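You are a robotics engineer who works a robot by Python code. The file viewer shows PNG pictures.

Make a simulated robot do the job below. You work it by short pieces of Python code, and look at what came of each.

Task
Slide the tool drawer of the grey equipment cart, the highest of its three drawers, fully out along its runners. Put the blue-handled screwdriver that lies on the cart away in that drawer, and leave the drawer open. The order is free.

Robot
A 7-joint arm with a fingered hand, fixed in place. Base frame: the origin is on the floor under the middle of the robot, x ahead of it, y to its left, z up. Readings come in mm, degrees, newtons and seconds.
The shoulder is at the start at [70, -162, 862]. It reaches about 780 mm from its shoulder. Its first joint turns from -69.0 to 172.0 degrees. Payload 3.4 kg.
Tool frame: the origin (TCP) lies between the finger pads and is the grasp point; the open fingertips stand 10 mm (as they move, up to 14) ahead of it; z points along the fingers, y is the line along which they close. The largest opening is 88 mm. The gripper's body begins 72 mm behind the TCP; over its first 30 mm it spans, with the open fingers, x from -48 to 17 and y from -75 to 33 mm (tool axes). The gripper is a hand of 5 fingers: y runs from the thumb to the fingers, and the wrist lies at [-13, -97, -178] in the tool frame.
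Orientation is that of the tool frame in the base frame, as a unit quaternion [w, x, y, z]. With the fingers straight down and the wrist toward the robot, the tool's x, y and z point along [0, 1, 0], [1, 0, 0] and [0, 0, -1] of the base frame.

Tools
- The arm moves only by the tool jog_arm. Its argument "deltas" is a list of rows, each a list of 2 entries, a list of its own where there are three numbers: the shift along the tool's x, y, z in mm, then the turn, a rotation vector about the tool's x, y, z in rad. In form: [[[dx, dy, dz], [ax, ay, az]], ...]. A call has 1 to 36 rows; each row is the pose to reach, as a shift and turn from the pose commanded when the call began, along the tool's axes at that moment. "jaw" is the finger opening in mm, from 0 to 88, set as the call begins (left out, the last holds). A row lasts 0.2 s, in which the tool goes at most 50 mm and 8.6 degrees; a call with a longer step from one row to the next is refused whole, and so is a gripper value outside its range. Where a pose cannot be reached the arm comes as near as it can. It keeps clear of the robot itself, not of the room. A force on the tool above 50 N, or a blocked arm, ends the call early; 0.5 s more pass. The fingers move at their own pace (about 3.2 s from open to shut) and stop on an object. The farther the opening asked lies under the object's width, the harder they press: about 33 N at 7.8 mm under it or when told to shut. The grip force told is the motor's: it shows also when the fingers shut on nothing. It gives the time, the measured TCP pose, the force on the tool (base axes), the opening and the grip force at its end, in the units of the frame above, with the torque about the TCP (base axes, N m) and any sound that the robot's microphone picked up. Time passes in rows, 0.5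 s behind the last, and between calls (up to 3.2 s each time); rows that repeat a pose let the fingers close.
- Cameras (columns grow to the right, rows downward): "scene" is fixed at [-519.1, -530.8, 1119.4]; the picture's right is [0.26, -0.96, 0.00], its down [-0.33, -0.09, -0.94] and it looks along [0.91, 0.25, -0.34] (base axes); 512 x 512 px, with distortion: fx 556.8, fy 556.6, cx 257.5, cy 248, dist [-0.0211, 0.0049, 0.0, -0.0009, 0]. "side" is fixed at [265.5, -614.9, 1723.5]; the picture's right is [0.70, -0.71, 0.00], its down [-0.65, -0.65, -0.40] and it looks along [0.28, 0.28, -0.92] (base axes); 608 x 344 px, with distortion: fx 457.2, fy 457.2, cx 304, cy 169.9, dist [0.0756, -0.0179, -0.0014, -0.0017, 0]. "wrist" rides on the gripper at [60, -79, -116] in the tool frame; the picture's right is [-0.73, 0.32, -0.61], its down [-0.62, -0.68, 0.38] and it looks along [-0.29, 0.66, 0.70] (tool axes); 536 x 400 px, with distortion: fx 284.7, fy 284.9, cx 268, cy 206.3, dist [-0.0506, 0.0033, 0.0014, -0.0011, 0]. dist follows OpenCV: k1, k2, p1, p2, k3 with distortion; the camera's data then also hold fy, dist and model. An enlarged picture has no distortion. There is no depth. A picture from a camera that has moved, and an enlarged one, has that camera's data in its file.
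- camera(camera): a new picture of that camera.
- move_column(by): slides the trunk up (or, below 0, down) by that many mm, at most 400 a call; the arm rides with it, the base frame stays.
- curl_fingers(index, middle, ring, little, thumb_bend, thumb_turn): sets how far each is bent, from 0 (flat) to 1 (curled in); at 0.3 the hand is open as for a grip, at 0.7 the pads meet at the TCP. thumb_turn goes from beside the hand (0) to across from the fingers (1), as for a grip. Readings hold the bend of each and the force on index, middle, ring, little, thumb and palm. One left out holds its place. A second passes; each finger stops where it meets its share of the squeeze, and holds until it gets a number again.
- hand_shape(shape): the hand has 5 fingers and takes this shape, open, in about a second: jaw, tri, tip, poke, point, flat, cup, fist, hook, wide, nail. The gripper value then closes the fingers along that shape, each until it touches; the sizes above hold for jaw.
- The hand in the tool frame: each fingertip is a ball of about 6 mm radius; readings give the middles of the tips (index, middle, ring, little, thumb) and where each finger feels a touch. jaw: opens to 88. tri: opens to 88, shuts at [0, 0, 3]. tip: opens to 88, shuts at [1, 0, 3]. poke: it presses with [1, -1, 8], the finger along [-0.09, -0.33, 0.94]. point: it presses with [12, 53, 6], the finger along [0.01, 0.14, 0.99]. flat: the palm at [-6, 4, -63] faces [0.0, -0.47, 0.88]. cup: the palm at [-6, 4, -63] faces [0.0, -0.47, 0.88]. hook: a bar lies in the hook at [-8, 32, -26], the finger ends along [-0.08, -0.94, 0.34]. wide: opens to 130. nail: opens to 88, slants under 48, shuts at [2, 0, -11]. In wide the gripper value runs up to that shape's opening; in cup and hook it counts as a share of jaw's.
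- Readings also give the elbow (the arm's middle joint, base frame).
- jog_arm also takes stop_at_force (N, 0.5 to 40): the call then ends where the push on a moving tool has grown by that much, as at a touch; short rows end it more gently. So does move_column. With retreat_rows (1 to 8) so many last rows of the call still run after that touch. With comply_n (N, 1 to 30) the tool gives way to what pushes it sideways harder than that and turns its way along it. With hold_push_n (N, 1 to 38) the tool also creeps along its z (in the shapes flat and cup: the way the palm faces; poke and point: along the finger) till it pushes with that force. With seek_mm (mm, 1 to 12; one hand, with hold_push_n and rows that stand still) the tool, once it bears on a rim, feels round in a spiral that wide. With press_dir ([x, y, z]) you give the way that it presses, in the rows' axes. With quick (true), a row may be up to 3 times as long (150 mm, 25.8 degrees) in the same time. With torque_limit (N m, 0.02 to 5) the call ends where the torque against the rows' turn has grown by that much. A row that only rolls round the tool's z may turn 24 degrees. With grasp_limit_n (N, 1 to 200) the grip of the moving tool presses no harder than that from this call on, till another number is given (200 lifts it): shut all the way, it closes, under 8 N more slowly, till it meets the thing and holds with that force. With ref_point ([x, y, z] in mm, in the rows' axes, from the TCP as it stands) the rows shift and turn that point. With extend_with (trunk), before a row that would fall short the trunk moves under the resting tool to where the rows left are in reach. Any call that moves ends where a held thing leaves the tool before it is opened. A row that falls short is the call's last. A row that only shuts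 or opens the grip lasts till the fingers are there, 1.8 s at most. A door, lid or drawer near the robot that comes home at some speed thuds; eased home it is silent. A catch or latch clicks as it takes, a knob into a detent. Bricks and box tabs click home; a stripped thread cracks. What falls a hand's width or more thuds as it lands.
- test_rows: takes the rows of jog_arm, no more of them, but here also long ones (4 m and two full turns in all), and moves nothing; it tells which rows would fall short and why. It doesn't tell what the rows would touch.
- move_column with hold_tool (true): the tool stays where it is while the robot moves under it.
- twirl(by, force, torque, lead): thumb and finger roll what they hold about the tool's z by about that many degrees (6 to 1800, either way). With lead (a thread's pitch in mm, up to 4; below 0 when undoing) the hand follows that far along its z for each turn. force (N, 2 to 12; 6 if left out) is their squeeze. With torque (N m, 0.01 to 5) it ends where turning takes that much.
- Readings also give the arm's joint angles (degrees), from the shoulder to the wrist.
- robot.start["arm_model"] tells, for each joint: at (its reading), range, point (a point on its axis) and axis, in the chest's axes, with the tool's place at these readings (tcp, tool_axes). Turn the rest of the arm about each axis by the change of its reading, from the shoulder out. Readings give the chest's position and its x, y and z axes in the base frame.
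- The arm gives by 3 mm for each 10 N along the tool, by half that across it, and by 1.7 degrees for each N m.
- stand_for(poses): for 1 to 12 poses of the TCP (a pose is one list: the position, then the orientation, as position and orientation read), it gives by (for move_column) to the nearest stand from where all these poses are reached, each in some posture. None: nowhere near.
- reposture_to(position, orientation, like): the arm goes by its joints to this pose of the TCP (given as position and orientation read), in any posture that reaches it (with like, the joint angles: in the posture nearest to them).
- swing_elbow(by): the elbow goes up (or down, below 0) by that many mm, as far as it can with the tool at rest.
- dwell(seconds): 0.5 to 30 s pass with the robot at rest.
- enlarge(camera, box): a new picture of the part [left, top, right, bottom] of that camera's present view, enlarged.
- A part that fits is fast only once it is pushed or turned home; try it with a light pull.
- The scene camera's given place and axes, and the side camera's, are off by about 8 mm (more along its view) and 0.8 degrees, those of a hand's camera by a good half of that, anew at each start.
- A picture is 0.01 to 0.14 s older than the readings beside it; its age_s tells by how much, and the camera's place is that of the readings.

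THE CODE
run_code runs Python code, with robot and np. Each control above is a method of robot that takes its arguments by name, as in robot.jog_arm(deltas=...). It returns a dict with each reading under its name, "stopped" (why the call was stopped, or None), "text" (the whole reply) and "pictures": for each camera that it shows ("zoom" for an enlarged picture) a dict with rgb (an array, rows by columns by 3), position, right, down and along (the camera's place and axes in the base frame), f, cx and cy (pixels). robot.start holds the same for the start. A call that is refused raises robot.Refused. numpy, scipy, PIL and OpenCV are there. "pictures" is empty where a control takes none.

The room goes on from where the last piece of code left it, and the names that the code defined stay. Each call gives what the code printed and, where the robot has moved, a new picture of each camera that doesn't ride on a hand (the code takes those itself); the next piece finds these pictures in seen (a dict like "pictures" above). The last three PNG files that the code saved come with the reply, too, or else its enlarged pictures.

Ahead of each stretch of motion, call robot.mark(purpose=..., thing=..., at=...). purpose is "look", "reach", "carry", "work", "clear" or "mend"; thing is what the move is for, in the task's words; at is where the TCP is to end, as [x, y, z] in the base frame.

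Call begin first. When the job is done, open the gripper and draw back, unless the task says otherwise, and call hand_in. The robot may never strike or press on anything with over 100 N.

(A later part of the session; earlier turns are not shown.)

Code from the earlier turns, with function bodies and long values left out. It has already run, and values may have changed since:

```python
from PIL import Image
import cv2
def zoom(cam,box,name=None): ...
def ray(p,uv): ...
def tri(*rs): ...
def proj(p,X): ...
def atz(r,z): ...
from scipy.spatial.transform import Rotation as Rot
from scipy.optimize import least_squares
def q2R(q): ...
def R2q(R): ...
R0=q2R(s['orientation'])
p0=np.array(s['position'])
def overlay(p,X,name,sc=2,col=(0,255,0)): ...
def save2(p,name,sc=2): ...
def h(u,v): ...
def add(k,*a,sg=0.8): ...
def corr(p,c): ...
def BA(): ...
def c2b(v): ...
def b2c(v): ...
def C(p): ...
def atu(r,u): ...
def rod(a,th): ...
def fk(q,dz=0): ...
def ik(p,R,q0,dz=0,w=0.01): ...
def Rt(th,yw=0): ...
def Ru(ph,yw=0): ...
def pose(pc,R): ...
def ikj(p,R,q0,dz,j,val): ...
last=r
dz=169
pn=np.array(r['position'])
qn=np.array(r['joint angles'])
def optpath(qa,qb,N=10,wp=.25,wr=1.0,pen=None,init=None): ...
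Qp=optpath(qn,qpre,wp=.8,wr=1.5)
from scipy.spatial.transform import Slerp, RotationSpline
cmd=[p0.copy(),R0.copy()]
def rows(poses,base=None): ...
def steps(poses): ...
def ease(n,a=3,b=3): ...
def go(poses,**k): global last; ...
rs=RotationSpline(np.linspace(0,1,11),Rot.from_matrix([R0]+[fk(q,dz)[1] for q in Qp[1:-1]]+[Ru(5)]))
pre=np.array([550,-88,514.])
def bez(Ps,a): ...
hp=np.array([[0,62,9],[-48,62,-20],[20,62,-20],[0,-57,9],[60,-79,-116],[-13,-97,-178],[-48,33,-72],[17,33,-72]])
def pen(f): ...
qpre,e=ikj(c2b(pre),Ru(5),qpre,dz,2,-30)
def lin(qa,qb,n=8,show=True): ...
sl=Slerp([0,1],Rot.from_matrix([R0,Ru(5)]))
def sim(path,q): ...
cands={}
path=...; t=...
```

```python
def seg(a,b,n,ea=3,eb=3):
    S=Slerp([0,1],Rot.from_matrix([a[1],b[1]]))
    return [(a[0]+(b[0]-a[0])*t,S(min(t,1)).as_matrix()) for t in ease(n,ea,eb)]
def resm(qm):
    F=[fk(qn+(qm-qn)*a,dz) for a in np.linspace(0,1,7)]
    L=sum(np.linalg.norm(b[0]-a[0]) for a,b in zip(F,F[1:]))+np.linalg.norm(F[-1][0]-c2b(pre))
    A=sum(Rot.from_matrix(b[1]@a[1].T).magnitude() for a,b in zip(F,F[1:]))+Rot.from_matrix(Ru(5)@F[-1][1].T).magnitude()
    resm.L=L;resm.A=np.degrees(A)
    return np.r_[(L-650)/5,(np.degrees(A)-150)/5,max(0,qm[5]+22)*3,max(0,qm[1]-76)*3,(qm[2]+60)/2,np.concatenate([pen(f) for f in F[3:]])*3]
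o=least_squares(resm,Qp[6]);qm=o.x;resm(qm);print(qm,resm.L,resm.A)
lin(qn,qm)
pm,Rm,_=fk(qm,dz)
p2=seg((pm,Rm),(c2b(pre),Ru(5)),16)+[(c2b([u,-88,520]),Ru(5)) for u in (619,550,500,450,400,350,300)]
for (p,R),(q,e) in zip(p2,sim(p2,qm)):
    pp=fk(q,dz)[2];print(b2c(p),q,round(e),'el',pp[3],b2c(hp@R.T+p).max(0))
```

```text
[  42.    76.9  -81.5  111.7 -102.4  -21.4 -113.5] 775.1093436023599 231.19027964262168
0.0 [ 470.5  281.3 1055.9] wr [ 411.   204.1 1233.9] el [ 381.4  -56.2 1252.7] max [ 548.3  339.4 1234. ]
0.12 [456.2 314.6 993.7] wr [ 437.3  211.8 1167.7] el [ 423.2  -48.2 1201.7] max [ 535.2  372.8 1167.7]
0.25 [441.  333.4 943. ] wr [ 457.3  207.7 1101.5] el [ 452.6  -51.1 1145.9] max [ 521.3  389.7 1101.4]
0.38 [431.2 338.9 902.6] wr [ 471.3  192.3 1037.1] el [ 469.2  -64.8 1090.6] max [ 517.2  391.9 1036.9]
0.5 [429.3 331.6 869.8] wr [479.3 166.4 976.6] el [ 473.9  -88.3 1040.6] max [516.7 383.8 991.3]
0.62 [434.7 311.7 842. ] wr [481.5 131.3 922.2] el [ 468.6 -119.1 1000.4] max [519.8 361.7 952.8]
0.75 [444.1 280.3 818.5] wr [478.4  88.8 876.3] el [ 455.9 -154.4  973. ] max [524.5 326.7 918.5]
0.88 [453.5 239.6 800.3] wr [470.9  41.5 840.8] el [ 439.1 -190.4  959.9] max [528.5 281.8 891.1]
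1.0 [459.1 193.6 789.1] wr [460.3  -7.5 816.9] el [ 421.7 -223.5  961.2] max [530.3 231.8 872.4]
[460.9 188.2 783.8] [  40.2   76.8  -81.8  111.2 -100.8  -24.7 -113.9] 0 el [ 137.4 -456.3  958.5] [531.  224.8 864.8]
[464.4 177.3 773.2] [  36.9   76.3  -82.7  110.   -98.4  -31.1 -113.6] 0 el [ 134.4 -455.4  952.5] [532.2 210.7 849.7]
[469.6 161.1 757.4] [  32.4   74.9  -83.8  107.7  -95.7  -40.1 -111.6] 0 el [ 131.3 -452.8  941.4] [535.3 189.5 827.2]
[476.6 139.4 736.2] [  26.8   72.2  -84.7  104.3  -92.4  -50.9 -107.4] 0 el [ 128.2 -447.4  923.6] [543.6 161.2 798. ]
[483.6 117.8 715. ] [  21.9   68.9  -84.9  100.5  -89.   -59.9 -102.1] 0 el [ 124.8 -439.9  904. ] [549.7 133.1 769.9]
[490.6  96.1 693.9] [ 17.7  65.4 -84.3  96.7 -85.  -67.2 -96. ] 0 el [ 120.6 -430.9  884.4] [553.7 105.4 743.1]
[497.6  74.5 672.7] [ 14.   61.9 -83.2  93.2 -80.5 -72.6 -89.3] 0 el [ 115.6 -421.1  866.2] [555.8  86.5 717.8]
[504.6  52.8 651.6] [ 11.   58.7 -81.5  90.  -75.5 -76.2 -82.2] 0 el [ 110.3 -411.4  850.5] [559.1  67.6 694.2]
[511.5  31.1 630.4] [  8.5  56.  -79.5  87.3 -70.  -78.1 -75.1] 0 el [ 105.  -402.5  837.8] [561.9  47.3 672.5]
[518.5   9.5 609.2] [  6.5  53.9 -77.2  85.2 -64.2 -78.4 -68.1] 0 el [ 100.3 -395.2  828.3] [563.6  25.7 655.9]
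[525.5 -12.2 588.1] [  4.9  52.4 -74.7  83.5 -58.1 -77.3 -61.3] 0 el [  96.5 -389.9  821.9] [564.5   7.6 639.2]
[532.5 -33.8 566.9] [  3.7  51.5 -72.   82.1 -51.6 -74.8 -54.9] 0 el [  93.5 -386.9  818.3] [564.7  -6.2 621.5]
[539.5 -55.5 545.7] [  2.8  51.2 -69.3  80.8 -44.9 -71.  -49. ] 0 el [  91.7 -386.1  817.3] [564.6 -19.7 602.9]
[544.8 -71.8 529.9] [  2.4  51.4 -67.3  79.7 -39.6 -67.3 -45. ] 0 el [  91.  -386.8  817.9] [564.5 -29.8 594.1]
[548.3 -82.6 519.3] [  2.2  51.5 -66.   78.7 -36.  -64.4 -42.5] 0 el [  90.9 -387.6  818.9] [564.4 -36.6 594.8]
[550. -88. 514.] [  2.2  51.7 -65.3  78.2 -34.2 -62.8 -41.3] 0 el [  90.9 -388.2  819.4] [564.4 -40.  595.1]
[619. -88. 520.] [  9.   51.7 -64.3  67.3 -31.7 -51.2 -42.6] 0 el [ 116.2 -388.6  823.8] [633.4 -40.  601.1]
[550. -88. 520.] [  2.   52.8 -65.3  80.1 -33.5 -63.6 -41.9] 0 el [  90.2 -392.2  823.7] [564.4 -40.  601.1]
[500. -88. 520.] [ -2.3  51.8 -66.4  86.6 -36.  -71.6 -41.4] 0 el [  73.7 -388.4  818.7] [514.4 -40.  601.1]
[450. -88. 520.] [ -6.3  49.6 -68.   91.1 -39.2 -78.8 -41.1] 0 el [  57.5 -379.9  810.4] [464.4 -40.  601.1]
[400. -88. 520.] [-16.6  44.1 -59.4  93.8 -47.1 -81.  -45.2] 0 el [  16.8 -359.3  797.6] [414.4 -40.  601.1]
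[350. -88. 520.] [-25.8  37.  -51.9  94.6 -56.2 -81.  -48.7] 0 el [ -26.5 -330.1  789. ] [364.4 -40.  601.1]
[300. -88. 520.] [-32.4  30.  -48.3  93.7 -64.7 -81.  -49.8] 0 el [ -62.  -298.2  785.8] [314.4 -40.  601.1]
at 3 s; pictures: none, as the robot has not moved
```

```python
def resm(qm,j3):
    F=[fk(qn+(qm-qn)*a,dz) for a in np.linspace(0,1,7)]
    L=sum(np.linalg.norm(b[0]-a[0]) for a,b in zip(F,F[1:]))+np.linalg.norm(F[-1][0]-c2b(pre))
    A=sum(Rot.from_matrix(b[1]@a[1].T).magnitude() for a,b in zip(F,F[1:]))+Rot.from_matrix(Ru(5)@F[-1][1].T).magnitude()
    resm.L=L;resm.A=np.degrees(A)
    return np.r_[(L-650)/4,(np.degrees(A)-150)/5,max(0,qm[5]+20)*3,(qm[2]-j3)*3,max(0,-75-qm[4])*2,np.concatenate([pen(f) for f in F[3:]])*3]
QM={}
for j3 in (-55,-65):
    qm=least_squares(resm,Qp[6],args=(j3,)).x;resm(qm,j3);print(qm,resm.L,resm.A);QM[j3]=qm
    lin(qn,qm,6)
    pm,Rm,_=fk(qm,dz)
    p2=seg((pm,Rm),(c2b(pre),Ru(5)),16)+[(c2b([u,-88,520]),Ru(5)) for u in (619,550,500,450,400,350,300)]
    for (p,R),(q,e) in list(zip(p2,sim(p2,qm)))[::2]:
        pp=fk(q,dz)[2];print(b2c(p),q,round(e),'el',pp[3],b2c(hp@R.T+p).max(0))
```

```text
[   6.3   97.3  -55.6  123.7  -75.5  -18.6 -240.4] 777.1263009278402 230.62938788842794
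0.0 [ 470.5  281.3 1055.9] wr [ 411.   204.1 1233.9] el [ 381.4  -56.2 1252.7] max [ 548.3  339.4 1234. ]
0.17 [431.6 306.5 944.2] wr [ 449.4  206.  1119.6] el [ 447.9  -53.9 1157.3] max [ 503.5  370.9 1119.6]
0.33 [410.1 298.9 868.2] wr [ 471.2  172.1 1014.4] el [ 472.7  -86.3 1061.6] max [ 486.3  361.1 1014.3]
0.5 [417.2 263.2 809.9] wr [476.9 109.5 928.2] el [ 462.2 -144.3  994.2] max [492.4 324.4 928.1]
0.67 [442.5 200.  762.7] wr [468.2  31.  872. ] el [ 432.8 -209.1  972.4] max [507.1 258.9 872. ]
0.83 [469.7 121.2 734.9] wr [451.4 -44.2 851.1] el [ 404.5 -258.   996.3] max [520.6 180.2 851.2]
1.0 [487.4  54.9 732.8] wr [434.4 -96.  857.8] el [ 394.1 -272.3 1048.2] max [517.3 116.3 858. ]
[488.6  52.2 728.6] [ 110.1  102.4 -147.   123.7 -164.     4.3 -161.1] 2 el [  31.1 -467.   990.7] [516.6 113.9 857.4]
[494.6  38.4 707.6] [ 107.5   99.5 -147.   123.3 -164.     9.8 -169.4] 3 el [  44.2 -469.2  997.3] [513.3 100.7 851.9]
[504.3  16.4 673.9] [ 103.    87.4 -147.   120.8 -164.    22.2 -172. ] 32 el [ 105.5 -469.8 1014.2] [525.7  89.4 834.6]
[513.9  -5.6 640.2] [  96.1   72.7 -147.   118.  -164.    37.9 -172. ] 62 el [ 179.8 -452.2 1018.4] [538.2  73.7 805.2]
[523.5 -27.5 606.6] [  85.7   57.8 -147.   112.4 -164.    54.  -172. ] 79 el [ 246.4 -415.   993.5] [546.9  51.5 763.3]
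[533.1 -49.5 572.9] [  71.6   44.4 -147.   101.3 -164.    68.4 -172. ] 87 el [ 283.3 -366.8  935. ] [552.1  22.9 709.8]
[542.8 -71.5 539.2] [  55.3   34.1 -147.    82.9 -164.    77.2 -172. ] 93 el [ 274.8 -322.4  860.7] [554.1 -11.3 646.8]
[548.8 -85.3 518.2] [  44.1   29.1 -147.    66.3 -164.    78.3 -172. ] 104 el [ 246.8 -298.3  814.7] [561.8 -35.1 603.9]
[619. -88. 520.] [  22.    21.  -147.     2.  -164.    35.9 -172. ] 102 el [ 158.6 -258.3  749.3] [633.4 -40.  601.1]
[500. -88. 520.] [  11.7   12.5 -147.     2.  -164.    53.3 -172. ] 121 el [ 109.  -213.7  727.3] [514.4 -40.  601.1]
[400. -88. 520.] [   2.9    4.5 -147.     2.  -164.    67.3 -172. ] 130 el [  62.7 -170.6  720.8] [414.4 -40.  601.1]
[300. -88. 520.] [  -3.1   -2.5 -147.     7.3 -164.    81.  -172. ] 127 el [  30.4 -133.   724.6] [314.4 -40.  601.1]
[  18.6   93.6  -65.8  121.8  -75.4  -18.8 -132. ] 776.2667644505657 242.7911491047987
0.0 [ 470.5  281.3 1055.9] wr [ 411.   204.1 1233.9] el [ 381.4  -56.2 1252.7] max [ 548.3  339.4 1234. ]
0.17 [432.  312.6 955.2] wr [ 449.3  205.4 1126.6] el [ 444.3  -54.4 1165.1] max [ 512.1  371.8 1126.6]
0.33 [407.7 312.1 889.8] wr [ 471.6  175.8 1025.9] el [ 471.2  -82.1 1075.6] max [ 497.3  367.1 1026.4]
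0.5 [410.6 284.9 842.8] wr [478.7 120.5 940.4] el [ 466.3 -133.1 1007.5] max [497.3 335.9 966.4]
0.67 [431.9 232.4 804. ] wr [472.   48.3 879.4] el [ 441.3 -193.8  976.5] max [507.9 276.5 917.9]
0.83 [455.5 163.  777. ] wr [456.2 -26.6 849.4] el [ 412.2 -246.1  986.7] max [519.7 197.4 889.4]
1.0 [470.1  96.1 768.4] wr [438.4 -87.8 848.2] el [ 393.7 -273.5 1028.5] max [535.2 122.1 883.6]
[471.6  92.5 763.5] [  17.8   93.1  -67.   121.1  -77.2  -21.8 -129. ] 0 el [  84.6 -471.9 1025. ] [537.4 117.1 877. ]
[479.3  74.8 739.1] [  13.5   89.2  -71.5  117.   -80.4  -35.5 -118.4] 0 el [  87.2 -470.5 1002.3] [546.6  91.6 843.5]
[491.6  46.5 699.9] [   7.3   80.7  -74.6  109.3  -78.7  -52.7 -104.9] 0 el [  88.4 -462.3  955.2] [555.4  58.9 789.7]
[503.9  18.2 660.8] [  2.7  71.6 -74.2 101.4 -73.4 -63.9 -91.3] 0 el [  84.6 -446.4  907.6] [557.1  37.8 737.6]
[516.2 -10.1 621.6] [ -0.3  63.4 -71.5  94.1 -65.6 -69.4 -77.5] 0 el [  79.1 -426.1  868.3] [560.7  11.3 689.1]
[528.5 -38.4 582.5] [ -1.9  57.  -67.2  87.9 -56.2 -70.  -64.2] 0 el [  75.7 -406.6  840. ] [562.4 -20.6 645.5]
[540.8 -66.8 543.4] [ -2.3  52.5 -62.1  82.5 -45.4 -66.2 -52.2] 0 el [  75.9 -391.5  822.2] [563.3 -32.5 607.5]
[548.5 -84.5 518.9] [ -2.1  50.6 -58.6  78.9 -38.  -61.9 -45.7] 0 el [  78.  -385.1  815.3] [564.1 -38.7 595.8]
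[619. -88. 520.] [  5.3  50.4 -57.   67.3 -33.7 -49.5 -46. ] 0 el [ 106.5 -384.9  818. ] [633.4 -40.  601.1]
[500. -88. 520.] [ -6.9  50.3 -59.   86.6 -38.4 -69.3 -44.6] 0 el [  59.7 -383.9  814.4] [514.4 -40.  601.1]
[400. -88. 520.] [-16.6  44.1 -59.4  93.8 -47.1 -81.  -45.2] 0 el [  16.8 -359.3  797.6] [414.4 -40.  601.1]
[300. -88. 520.] [-32.4  30.  -48.3  93.7 -64.7 -81.  -49.8] 0 el [ -62.  -298.2  785.8] [314.4 -40.  601.1]
at 3 s; pictures: none, as the robot has not moved
```

```python
qm=np.array([20,81,-66,116,-76,-22,-105.])
print(lin(qn,qm,6))
pm,Rm,_=fk(qm,dz)
p2=seg((pm,Rm),(c2b(pre),Ru(5)),18)
o=sim(p2,qm);print(o[-1],max(e for _,e in o))
umax=max(b2c(hp@R.T+p)[:,0].max() for p,R in p2 if p[2]>680);print('umax near push bar',umax)
if umax<560 and max(e for _,e in o)<1:
    r=robot.reposture_to(position=[float(v) for v in pm],orientation=R2q(Rm),like=[float(v) for v in qm]);last=r
    print(r['text']);cmd[:]=[pm.copy(),Rot.from_matrix(Rm).as_matrix()]
    S=Slerp([0,1],Rot.from_matrix([cmd[1],Ru(5)]));a0=b2c(pm)
    p2=[(c2b(bez([a0,(a0+pre)/2+[-35,0,0],pre],a)),S(min(a,1)).as_matrix()) for a in ease(18,2,3)]
    print(steps(p2))
    print(robot.test_rows(deltas=rows(p2+[(c2b([u,-88,520]),Ru(5)) for u in (619,500,450,400,360,330,300,270)]))['text'])
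```

```text
0.0 [ 470.5  281.3 1055.9] wr [ 411.   204.1 1233.9] el [ 381.4  -56.2 1252.7] max [ 548.3  339.4 1234. ]
0.17 [427.1 324.6 960.1] wr [ 443.5  215.1 1130.2] el [ 441.3  -44.5 1170. ] max [ 507.8  382.2 1130.1]
0.33 [396.8 336.7 898.6] wr [ 462.7  197.6 1030.8] el [ 470.8  -60.  1081.7] max [ 486.   389.3 1036.1]
0.5 [395.9 323.2 855.3] wr [469.7 155.2 942. ] el [ 472.1  -99.3 1006.6] max [477.4 371.8 976. ]
0.67 [419.1 283.8 816.4] wr [465.1  93.8 870.9] el [ 453.3 -153.1  959.5] max [494.1 326.  920. ]
0.83 [450.2 221.1 782. ] wr [451.5  22.5 823.9] el [ 426.4 -208.2  946.8] max [516.6 253.6 877. ]
1.0 [475.1 147.8 761.2] wr [433.6 -46.4 803. ] el [ 403.7 -250.8  965.1] max [541.8 169.7 855.4]
446.876684702652
(array([ -3.1,  49.8, -55.8,  78.2, -37.1, -60.2, -45.5]), np.float64(4.8022791378177625e-05)) 0.00032984501618033284
umax near push bar 550.4934238449263
time: 8.0
position: [440.6, -231.2, 761.8]
orientation: [-0.494, 0.69, 0.184, 0.496]
contact_force: [0.5, -0.7, 0.4]
torque: [-0.02, 0.03, -0.03]
opening: 87.9
gripper_force: 0.0
shape: jaw
bend: [0.3, 0.3, 0.3, 0.3, 0.3, 0.97]
finger forces: [0.1, 0.0, 0.0, 0.0, 0.0, 0.1]
fingertips: [[4.6, 48.8, 2.2], [-9.2, 50.0, 2.7], [-23.1, 50.3, -0.5], [-36.3, 47.8, -16.7], [0.2, -50.0, 1.2]]
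joint angles: [21.4, 80.5, -67.5, 115.9, -75.5, -22.3, -105.7]
elbow: [109.5, -462.6, 962.9]
trunk travel left (down, up): [-518.0, 422.0]
chest position: [-1.9, -3.3, 1031.1]
chest axes: [[1.0, 0.0, 0.0], [0.0, 1.0, 0.0023], [0.0, -0.0023, 1.0]]
(np.float64(23.512327605054683), np.float64(7.401426710265394))
every row is in reach
fingertips at the last pose, as now bent (base frame): [[129.0, -261.0, 471.0], [140.0, -252.0, 470.0], [148.0, -240.0, 470.0], [145.0, -220.0, 471.0], [126.0, -251.0, 570.0]]
at 8 s; pictures: scene, side
```

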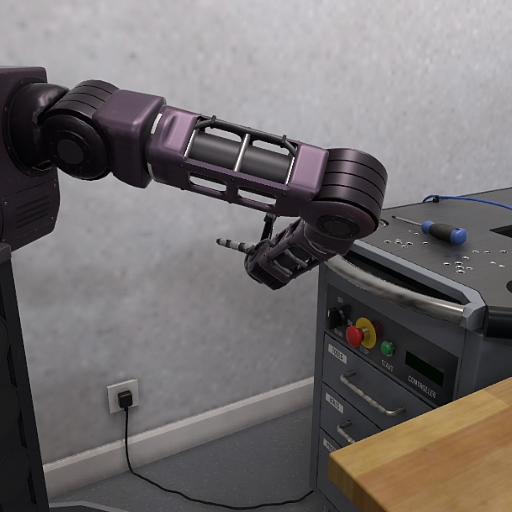

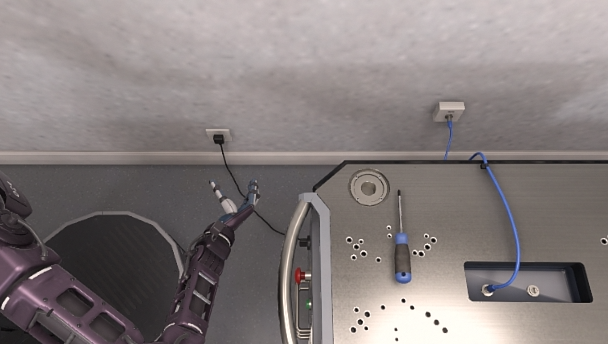

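```python
w1=robot.camera(camera='wrist')['pictures']['wrist'];w1['cam']='wrist'
pre=np.array([565,-90,515.5])
p2=[(c2b(bez([a0,[470,10,625],[500,-85,520],pre],a)),S(min(a,1)).as_matrix()) for a in ease(19,2,3)]
print(steps(p2),max(b2c(hp@R.T+p)[:,0].max() for p,R in p2 if p[2]>560))
t=robot.test_rows(deltas=rows(p2+[(c2b([u,-90,520]),Ru(5)) for u in (619,500,450,400,360,330,300,270)]))['text'];print(t)
if t.startswith('every'):
    r=go(p2,jaw=45)
    w2=robot.camera(camera='wrist')['pictures']['wrist'];w2['cam']='wrist'
    bar=c2b([[614.5,t,519.5] for t in np.linspace(-140,-20,7)]+[[649,-150,519.5],[649,-10,519.5]])
    overlay(C(w2),bar,'a.png')
    zQ=zoom('scene',[260,320,420,480]);zQ['cam']='scene';overlay(C(zQ),bar,'b.png')
```

```text
(np.float64(33.37140363126515), np.float64(6.952855394491731)) 541.1749638715329
every row is in reach
fingertips at the last pose, as now bent (base frame): [[128.0, -263.0, 471.0], [138.0, -254.0, 470.0], [146.0, -242.0, 470.0], [144.0, -221.0, 471.0], [124.0, -252.0, 570.0]]
time: 12.1
position: [335.6, -463.3, 516.2]
orientation: [-0.283, 0.259, -0.624, 0.681]
contact_force: [-0.1, 0.5, 0.2]
torque: [-0.03, -0.01, 0.0]
opening: 44.4
gripper_force: 0.1
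shape: jaw
bend: [0.49, 0.5, 0.49, 0.5, 0.5, 1.0]
finger forces: [0.1, 0.0, 0.0, 0.0, 0.0, 0.0]
fingertips: [[4.7, 28.4, 2.2], [-9.1, 28.2, 2.9], [-23.1, 29.6, 0.0], [-36.5, 31.0, -9.8], [0.1, -28.9, 3.1]]
joint angles: [-1.5, 50.1, -55.8, 76.3, -36.4, -58.2, -45.7]
elbow: [80.7, -383.7, 815.8]
joints allow a turn about the tool's z of: [80.0, -70.0]
trunk travel left (down, up): [-518.0, 422.0]
chest position: [-2.1, -3.1, 1031.1]
chest axes: [[1.0, 0.0, 0.0002], [0.0, 1.0, 0.0022], [-0.0002, -0.0022, 1.0]]
cart frame [565.1 -89.3 516.2] force [-0.4  0.3  0.2]
at 12 s; pictures: scene, side, a.png, b.png
```

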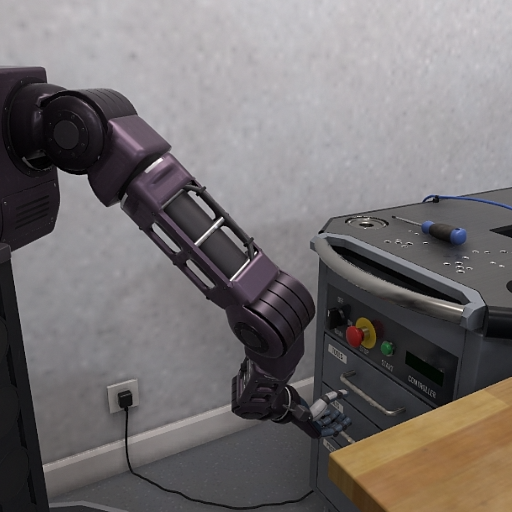

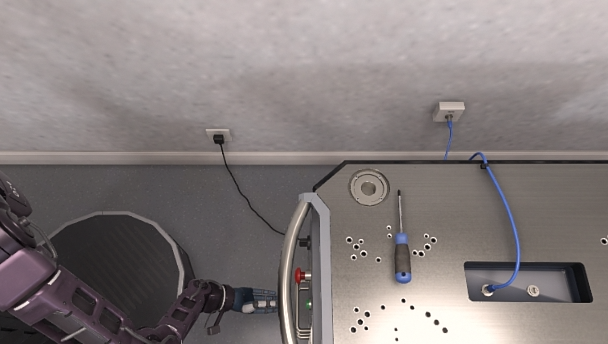

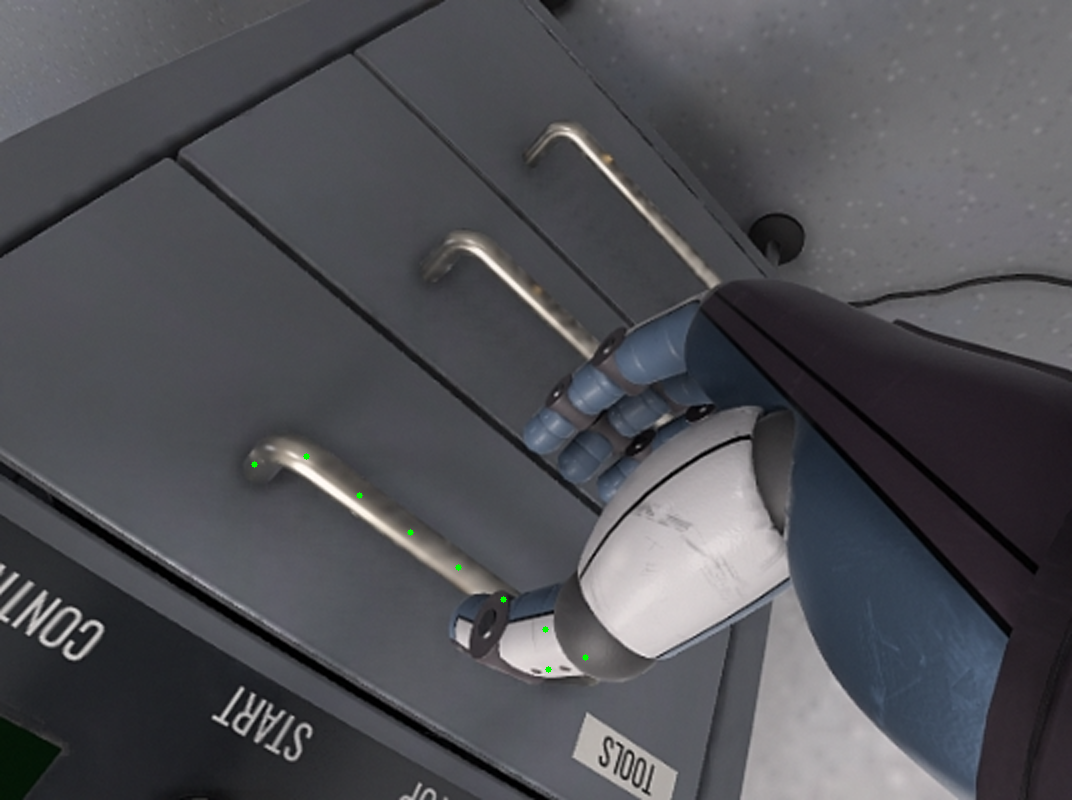

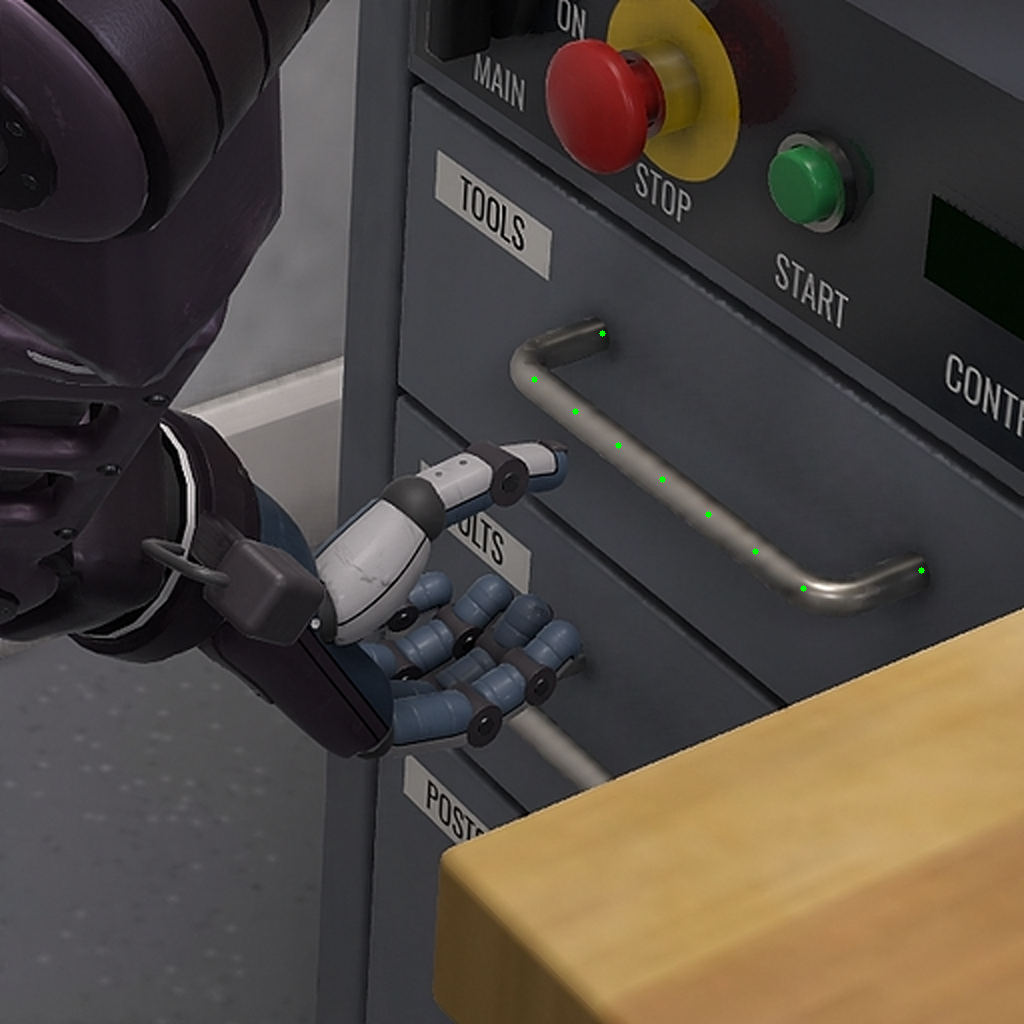

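```python
g=np.array([620,-90,519.5])
r=go(seg(cmd,(c2b(g),Ru(5)),5,1,2),jaw=34)
if r['stopped'] is None and np.linalg.norm(r['contact_force'])<3:
    r=go([tuple(cmd)],jaw=0)
w3=robot.camera(camera='wrist')['pictures']['wrist'];w3['cam']='wrist';save2(w3,'a.png')
zQ=zoom('scene',[310,340,420,450]);save2(zQ,'b.png')
```

```text
time: 13.6
position: [373.6, -501.7, 519.5]
orientation: [-0.282, 0.258, -0.624, 0.682]
contact_force: [0.2, -0.3, 0.8]
torque: [0.0, 0.01, -0.01]
opening: 33.4
gripper_force: 0.1
shape: jaw
bend: [0.55, 0.55, 0.55, 0.55, 0.55, 1.0]
finger forces: [0.0, 0.0, 0.0, 0.1, 0.1, 0.1]
fingertips: [[5.4, 23.4, 2.8], [-9.0, 22.8, 2.7], [-22.9, 23.1, -0.8], [-35.5, 25.5, -9.5], [0.6, -24.0, 2.9]]
joint angles: [4.5, 49.6, -55.0, 66.4, -34.8, -48.8, -46.7]
elbow: [104.4, -381.5, 817.9]
joints allow a turn about the tool's z of: [70.0, -60.0]
trunk travel left (down, up): [-518.0, 422.0]
chest position: [-2.0, -3.2, 1031.1]
chest axes: [[1.0, 0.0, 0.0001], [0.0, 1.0, 0.0022], [-0.0001, -0.0022, 1.0]]
cart frame [619.1 -89.5 519.5] force [ 0.4 -0.1  0.8]
time: 15.6
position: [377.7, -504.2, 519.6]
orientation: [-0.281, 0.264, -0.62, 0.683]
contact_force: [4.4, -4.4, 0.4]
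mean force: [1.17, -0.95, 0.17]
torque: [-0.22, 0.29, 0.27]
opening: 1.1
gripper_force: 32.9
shape: jaw
bend: [0.7, 0.7, 0.68, 0.7, 0.69, 1.0]
finger forces: [17.4, 8.3, 3.8, 11.7, 31.2, 0.0]
fingertips: [[4.7, 5.4, 3.6], [-6.1, 5.5, 2.8], [-23.2, 9.1, -0.1], [-35.7, 6.7, -10.0], [1.2, -6.2, 0.9]]
touch: [[5.4, 6.3, -1.4], [-5.3, 4.4, -0.6], [-22.5, 5.0, -1.8], [-36.1, 5.1, -8.4], [1.9, -4.4, -3.3]]
joint angles: [4.9, 49.7, -55.1, 66.1, -34.8, -48.5, -47.4]
elbow: [105.6, -381.3, 816.2]
joints allow a turn about the tool's z of: [70.0, -60.0]
trunk travel left (down, up): [-518.0, 422.0]
chest position: [1.2, -4.1, 1032.3]
chest axes: [[1.0, 0.0001, -0.0007], [-0.0001, 1.0, 0.0028], [0.0007, -0.0028, 1.0]]
cart frame [623.8 -88.4 519.6] force [6.2 0.  0.4]
at 16 s; pictures: scene, side, a.png, b.png
```

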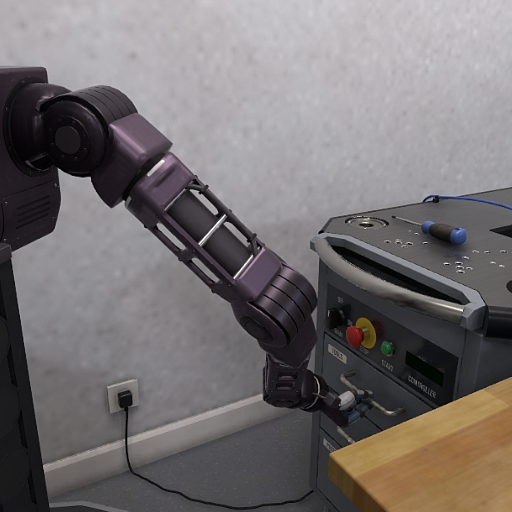

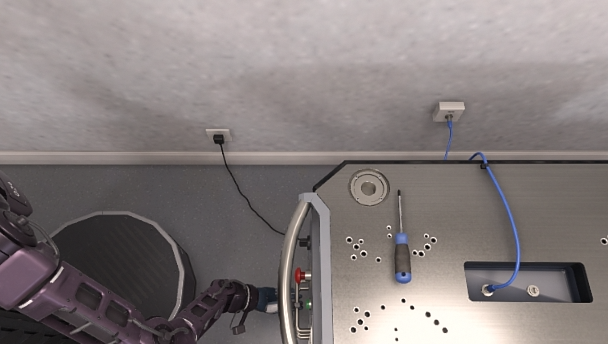

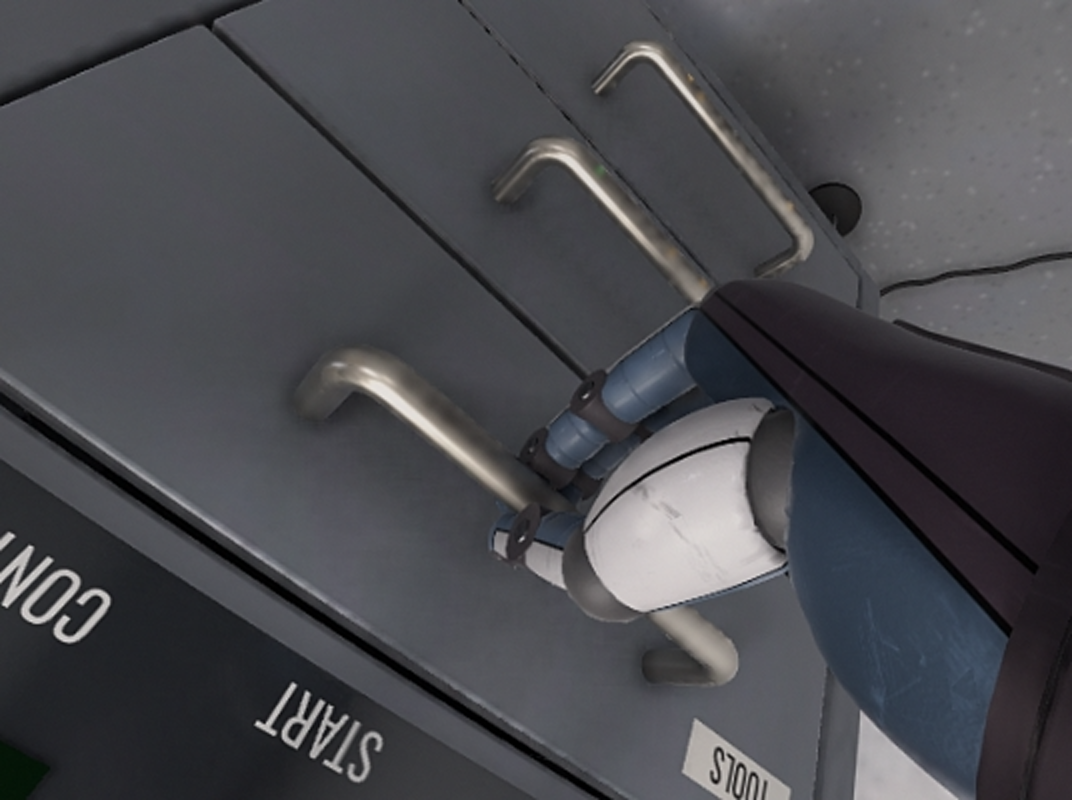

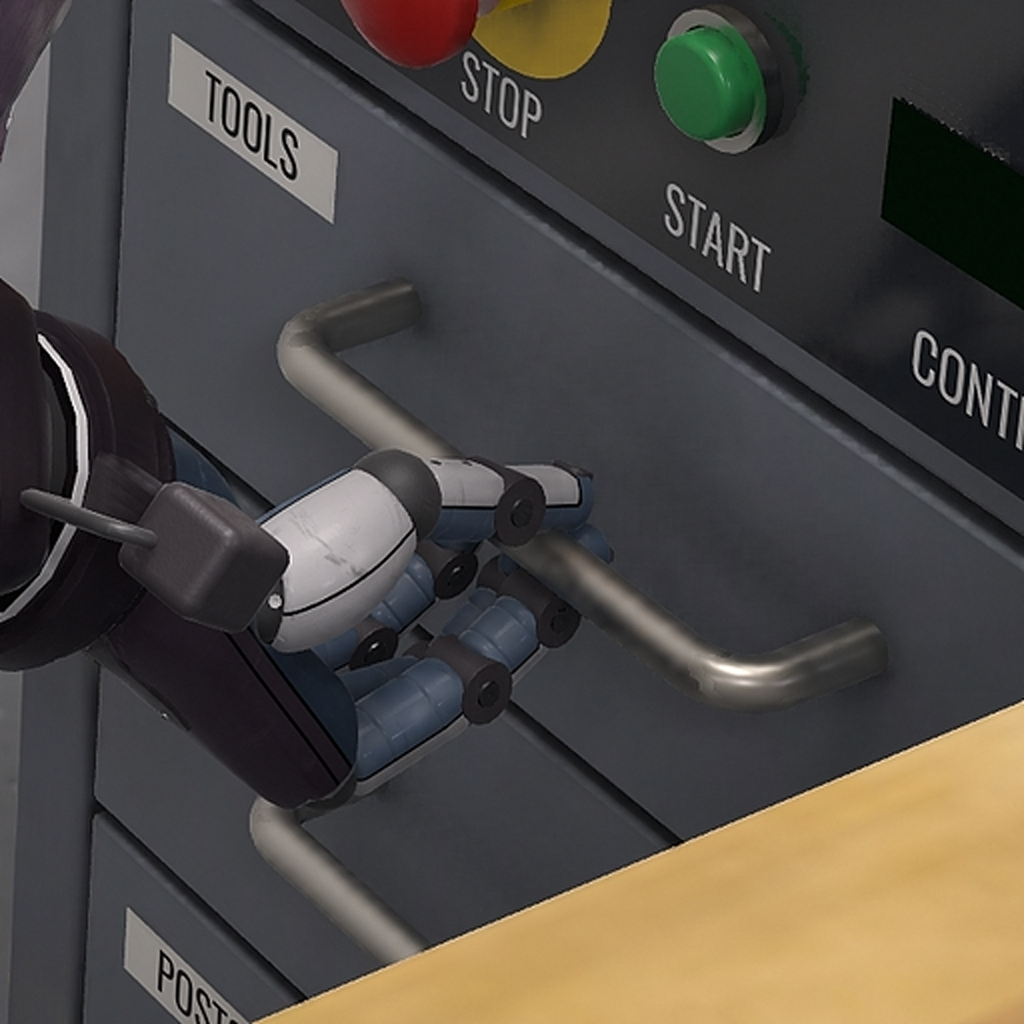

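```python
robot.mark(purpose='work',thing='tool drawer',at=[float(v) for v in c2b([300,-90,519.5])])
r=go([(c2b([u,-90,519.5]),Ru(5)) for u in np.arange(610,299,-10)],stop_at_force=18)
w4=robot.camera(camera='wrist')['pictures']['wrist'];w4['cam']='wrist';save2(w4,'a.png')
```

```text
time: 29.0
position: [161.3, -288.0, 521.5]
orientation: [-0.28, 0.265, -0.617, 0.687]
contact_force: [7.8, -7.0, 0.0]
torque: [-0.2, 0.17, -0.01]
opening: 0.0
gripper_force: 32.6
shape: jaw
bend: [0.71, 0.72, 0.71, 0.67, 0.7, 1.0]
finger forces: [18.5, 4.7, 2.5, 6.9, 30.6, 0.0]
fingertips: [[5.3, 3.8, 3.5], [-8.7, 1.6, 1.2], [-23.1, 5.2, -0.1], [-37.0, 10.5, -9.1], [-0.2, -1.7, -0.3]]
touch: [[4.1, 3.5, -2.7], [-9.1, 3.1, -3.6], [-23.3, 4.6, -6.3], [-37.2, 7.0, -10.0], [1.2, -2.2, -5.5]]
joint angles: [-39.1, 22.8, -31.5, 93.7, -72.2, -68.4, -56.3]
elbow: [-93.2, -267.4, 792.2]
joints allow a turn about the tool's z of: [90.0, -30.0]
trunk travel left (down, up): [-518.0, 422.0]
chest position: [-0.4, -1.7, 1031.9]
chest axes: [[1.0, -0.0001, 0.0002], [0.0001, 1.0, 0.0022], [-0.0002, -0.0022, 1.0]]
stopped in row 32: the force on the tool changed by as much as was asked; the commanded pose now lies on the row's line, as far along as the tool got
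cart frame [317.9 -89.  521.5] force [10.5  0.6  0. ]
at 29 s; pictures: scene, side, a.png
```

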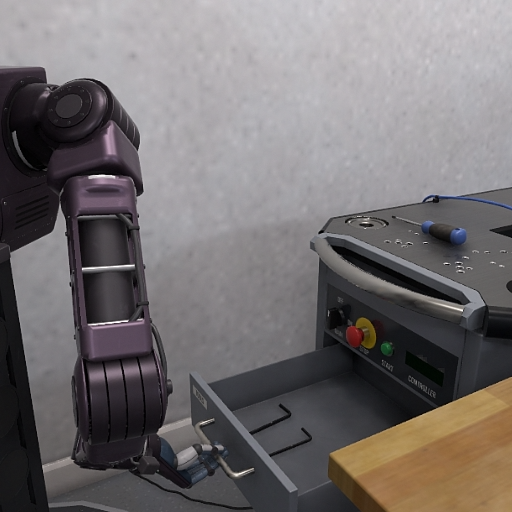

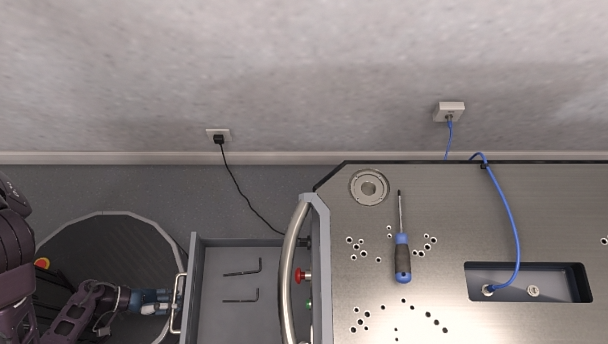

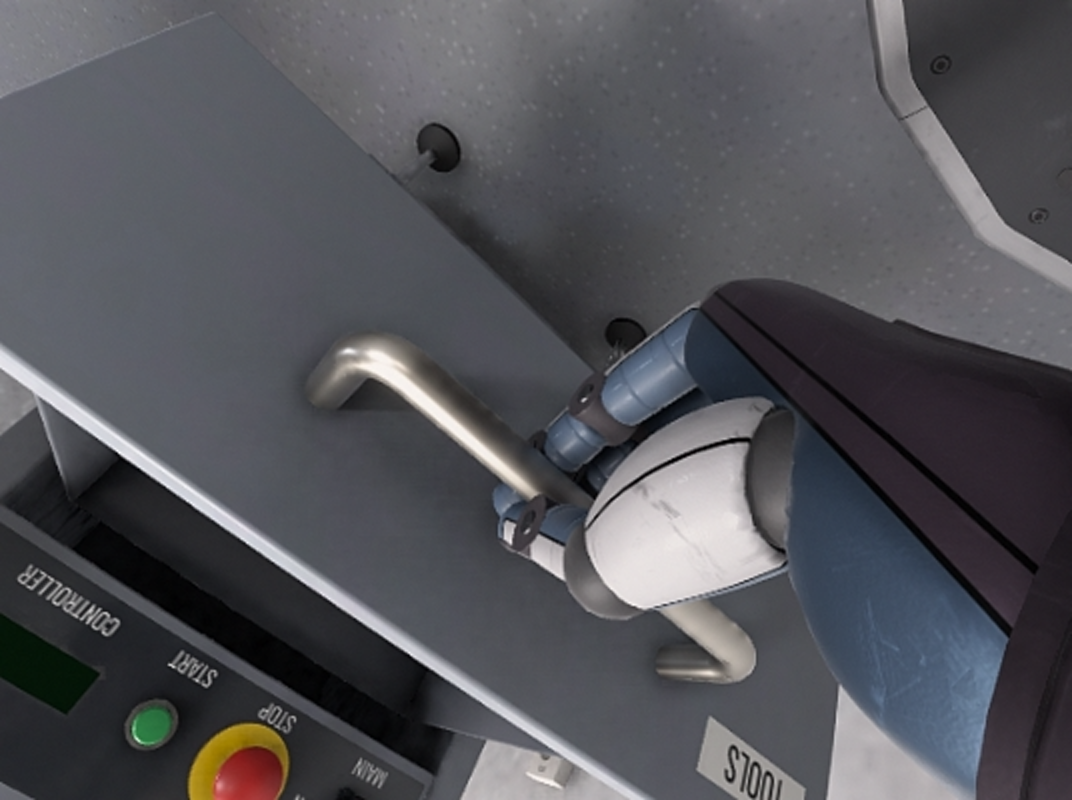

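```python
zR=zoom('wrist',[0,180,290,400]);zR['cam']='wrist'
im=np.clip(255*(zR['rgb']/255.)**0.5*1.3,0,255).astype(np.uint8);Image.fromarray(cv2.resize(im,None,fx=2,fy=2,interpolation=cv2.INTER_CUBIC)).save('a.png')
zS=zoom('side',[130,214,360,344]);zS['cam']='side';save2(zS,'b.png')
zT=zoom('scene',[180,290,402,512]);zT['cam']='scene';save2(zT,'c.png')
```

```text
at 29 s; pictures: a.png, b.png, c.png
```

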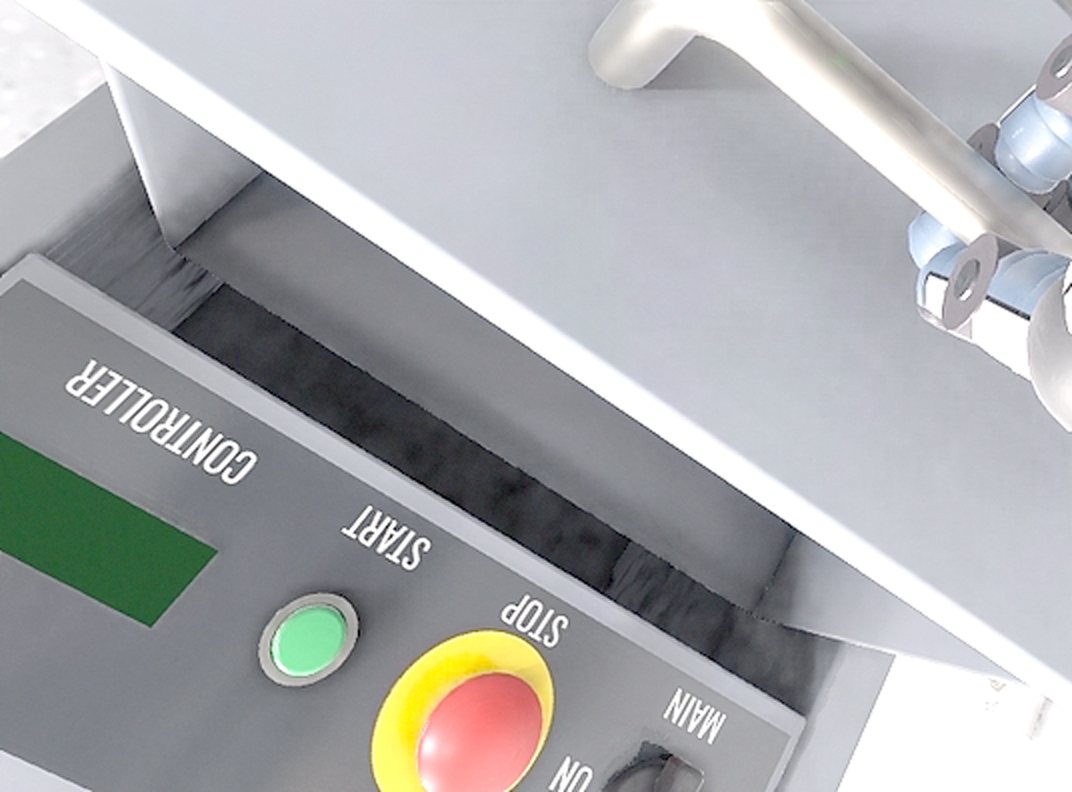

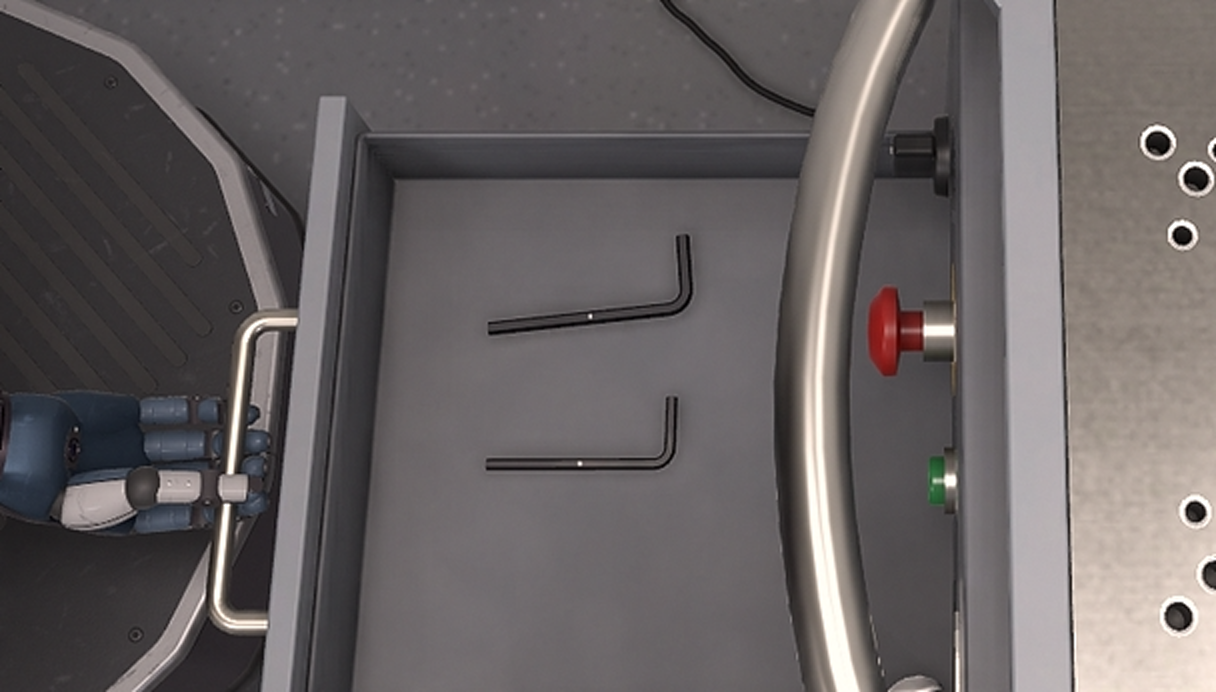

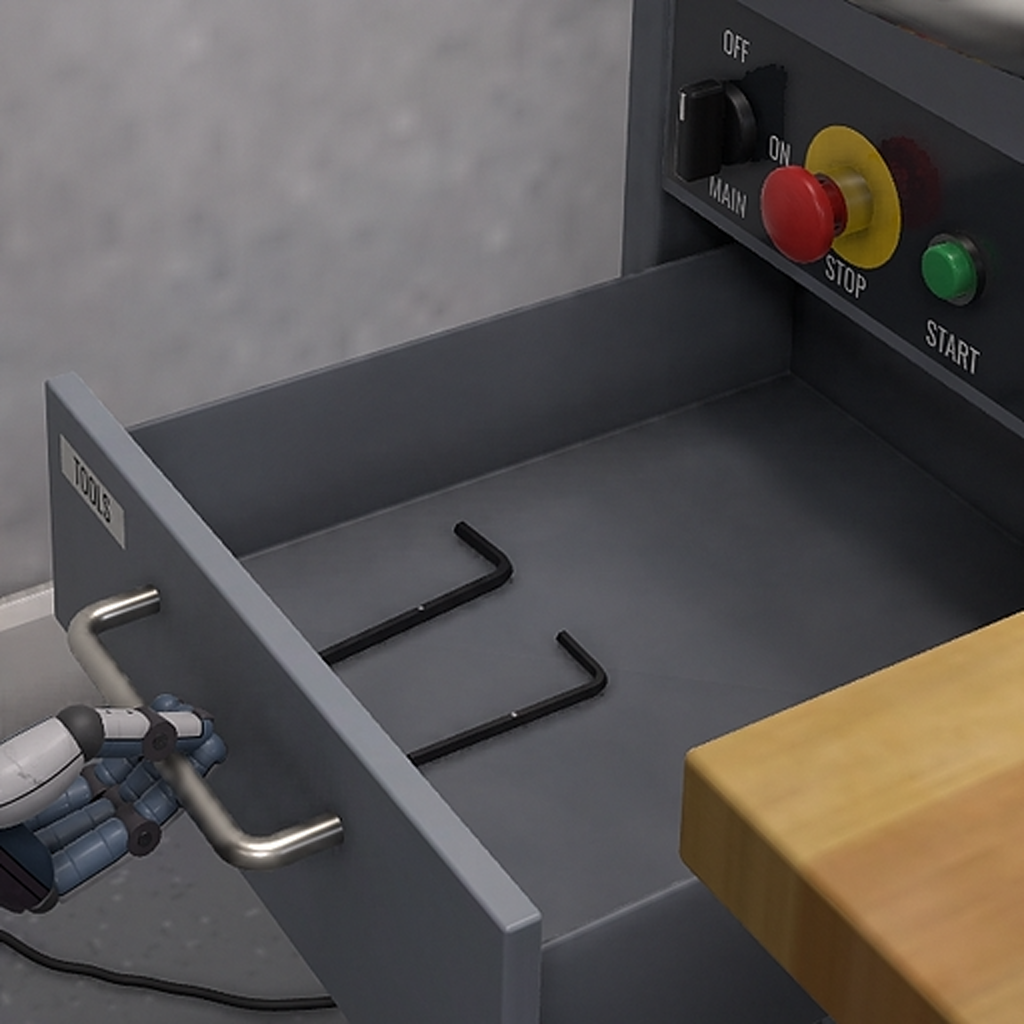

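```python
def T2(*a):
    x,e=tri(*[ray(C(p),uv) for p,uv in zip(a[::2],a[1::2])]);return b2c(x),np.array(e)
print('key1 dot',T2(zS,h(590,316),zT,h(422,608)))
print('key2 dot',T2(zS,h(580,463),zT,h(514,714)))
print('key1 end',T2(zS,h(683,235),zT,h(459,526)))
print('key2 end',T2(zS,h(672,397),zT,h(560,634)))
print('front TL',T2(zS,h(320,97),zT,h(46,381)))
print('front TL in',T2(zS,h(345,97),zT,h(73,372)))
def Z(p,uv,z): return b2c(atz(ray(C(p),uv),z))
zf=452
for n,p,uv,z in [('floor FL',zS,h(395,179),zf),('floor BL',zT,h(790,372),zf),('floor L',zT,h(250,558),zf),('k1a',zS,h(488,329),455),('k1b',zS,h(690,305),455),('k2a',zS,h(486,464),455),('k2b',zS,h(675,464),455),('front TR',zT,h(505,930),558),('wallL top',zS,h(600,133),535),('wallL top',zT,h(400,345),535),('wallR top',zT,h(620,910),535),('back top',zR,h(172,247),535),('back top',zR,h(757,616),535)]:
    print(n,Z(p,uv,z))
zU=zoom('side',[350,225,456,285]);zU['cam']='side';save2(zU,'a.png')
zV=zoom('scene',[388,190,474,276]);zV['cam']='scene';save2(zV,'b.png')
```

```text
key1 dot (array([465.5,   3.9, 459.3]), array([0.1, 0.1]))
key2 dot (array([463.8, -69. , 458.2]), array([0.3, 0.3]))
key1 end (array([511.1,  46.8, 456.7]), array([0.5, 0.5]))
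key2 end (array([508.3, -36. , 456.5]), array([0.7, 0.7]))
front TL (array([339.8,  92.1, 557.9]), array([0.2, 0.2]))
front TL in (array([352. ,  92.1, 558.3]), array([0.4, 0.4]))
floor FL [357.9  77.6 452. ]
floor BL [720.1  79.3 452. ]
floor L [424.1  77.7 452. ]
k1a [412.8  -1.7 455. ]
k1b [516.2  10.4 455. ]
k2a [416.3 -69.1 455. ]
k2b [511.4 -69.4 455. ]
front TR [ 339.7 -249.1  558. ]
wallL top [475.4  79.9 535. ]
wallL top [497.9  77.3 535. ]
wallR top [ 389.  -239.6  535. ]
back top [ 706.3 -233.8  535. ]
back top [704.7  74.3 535. ]
at 29 s; pictures: a.png, b.png
```

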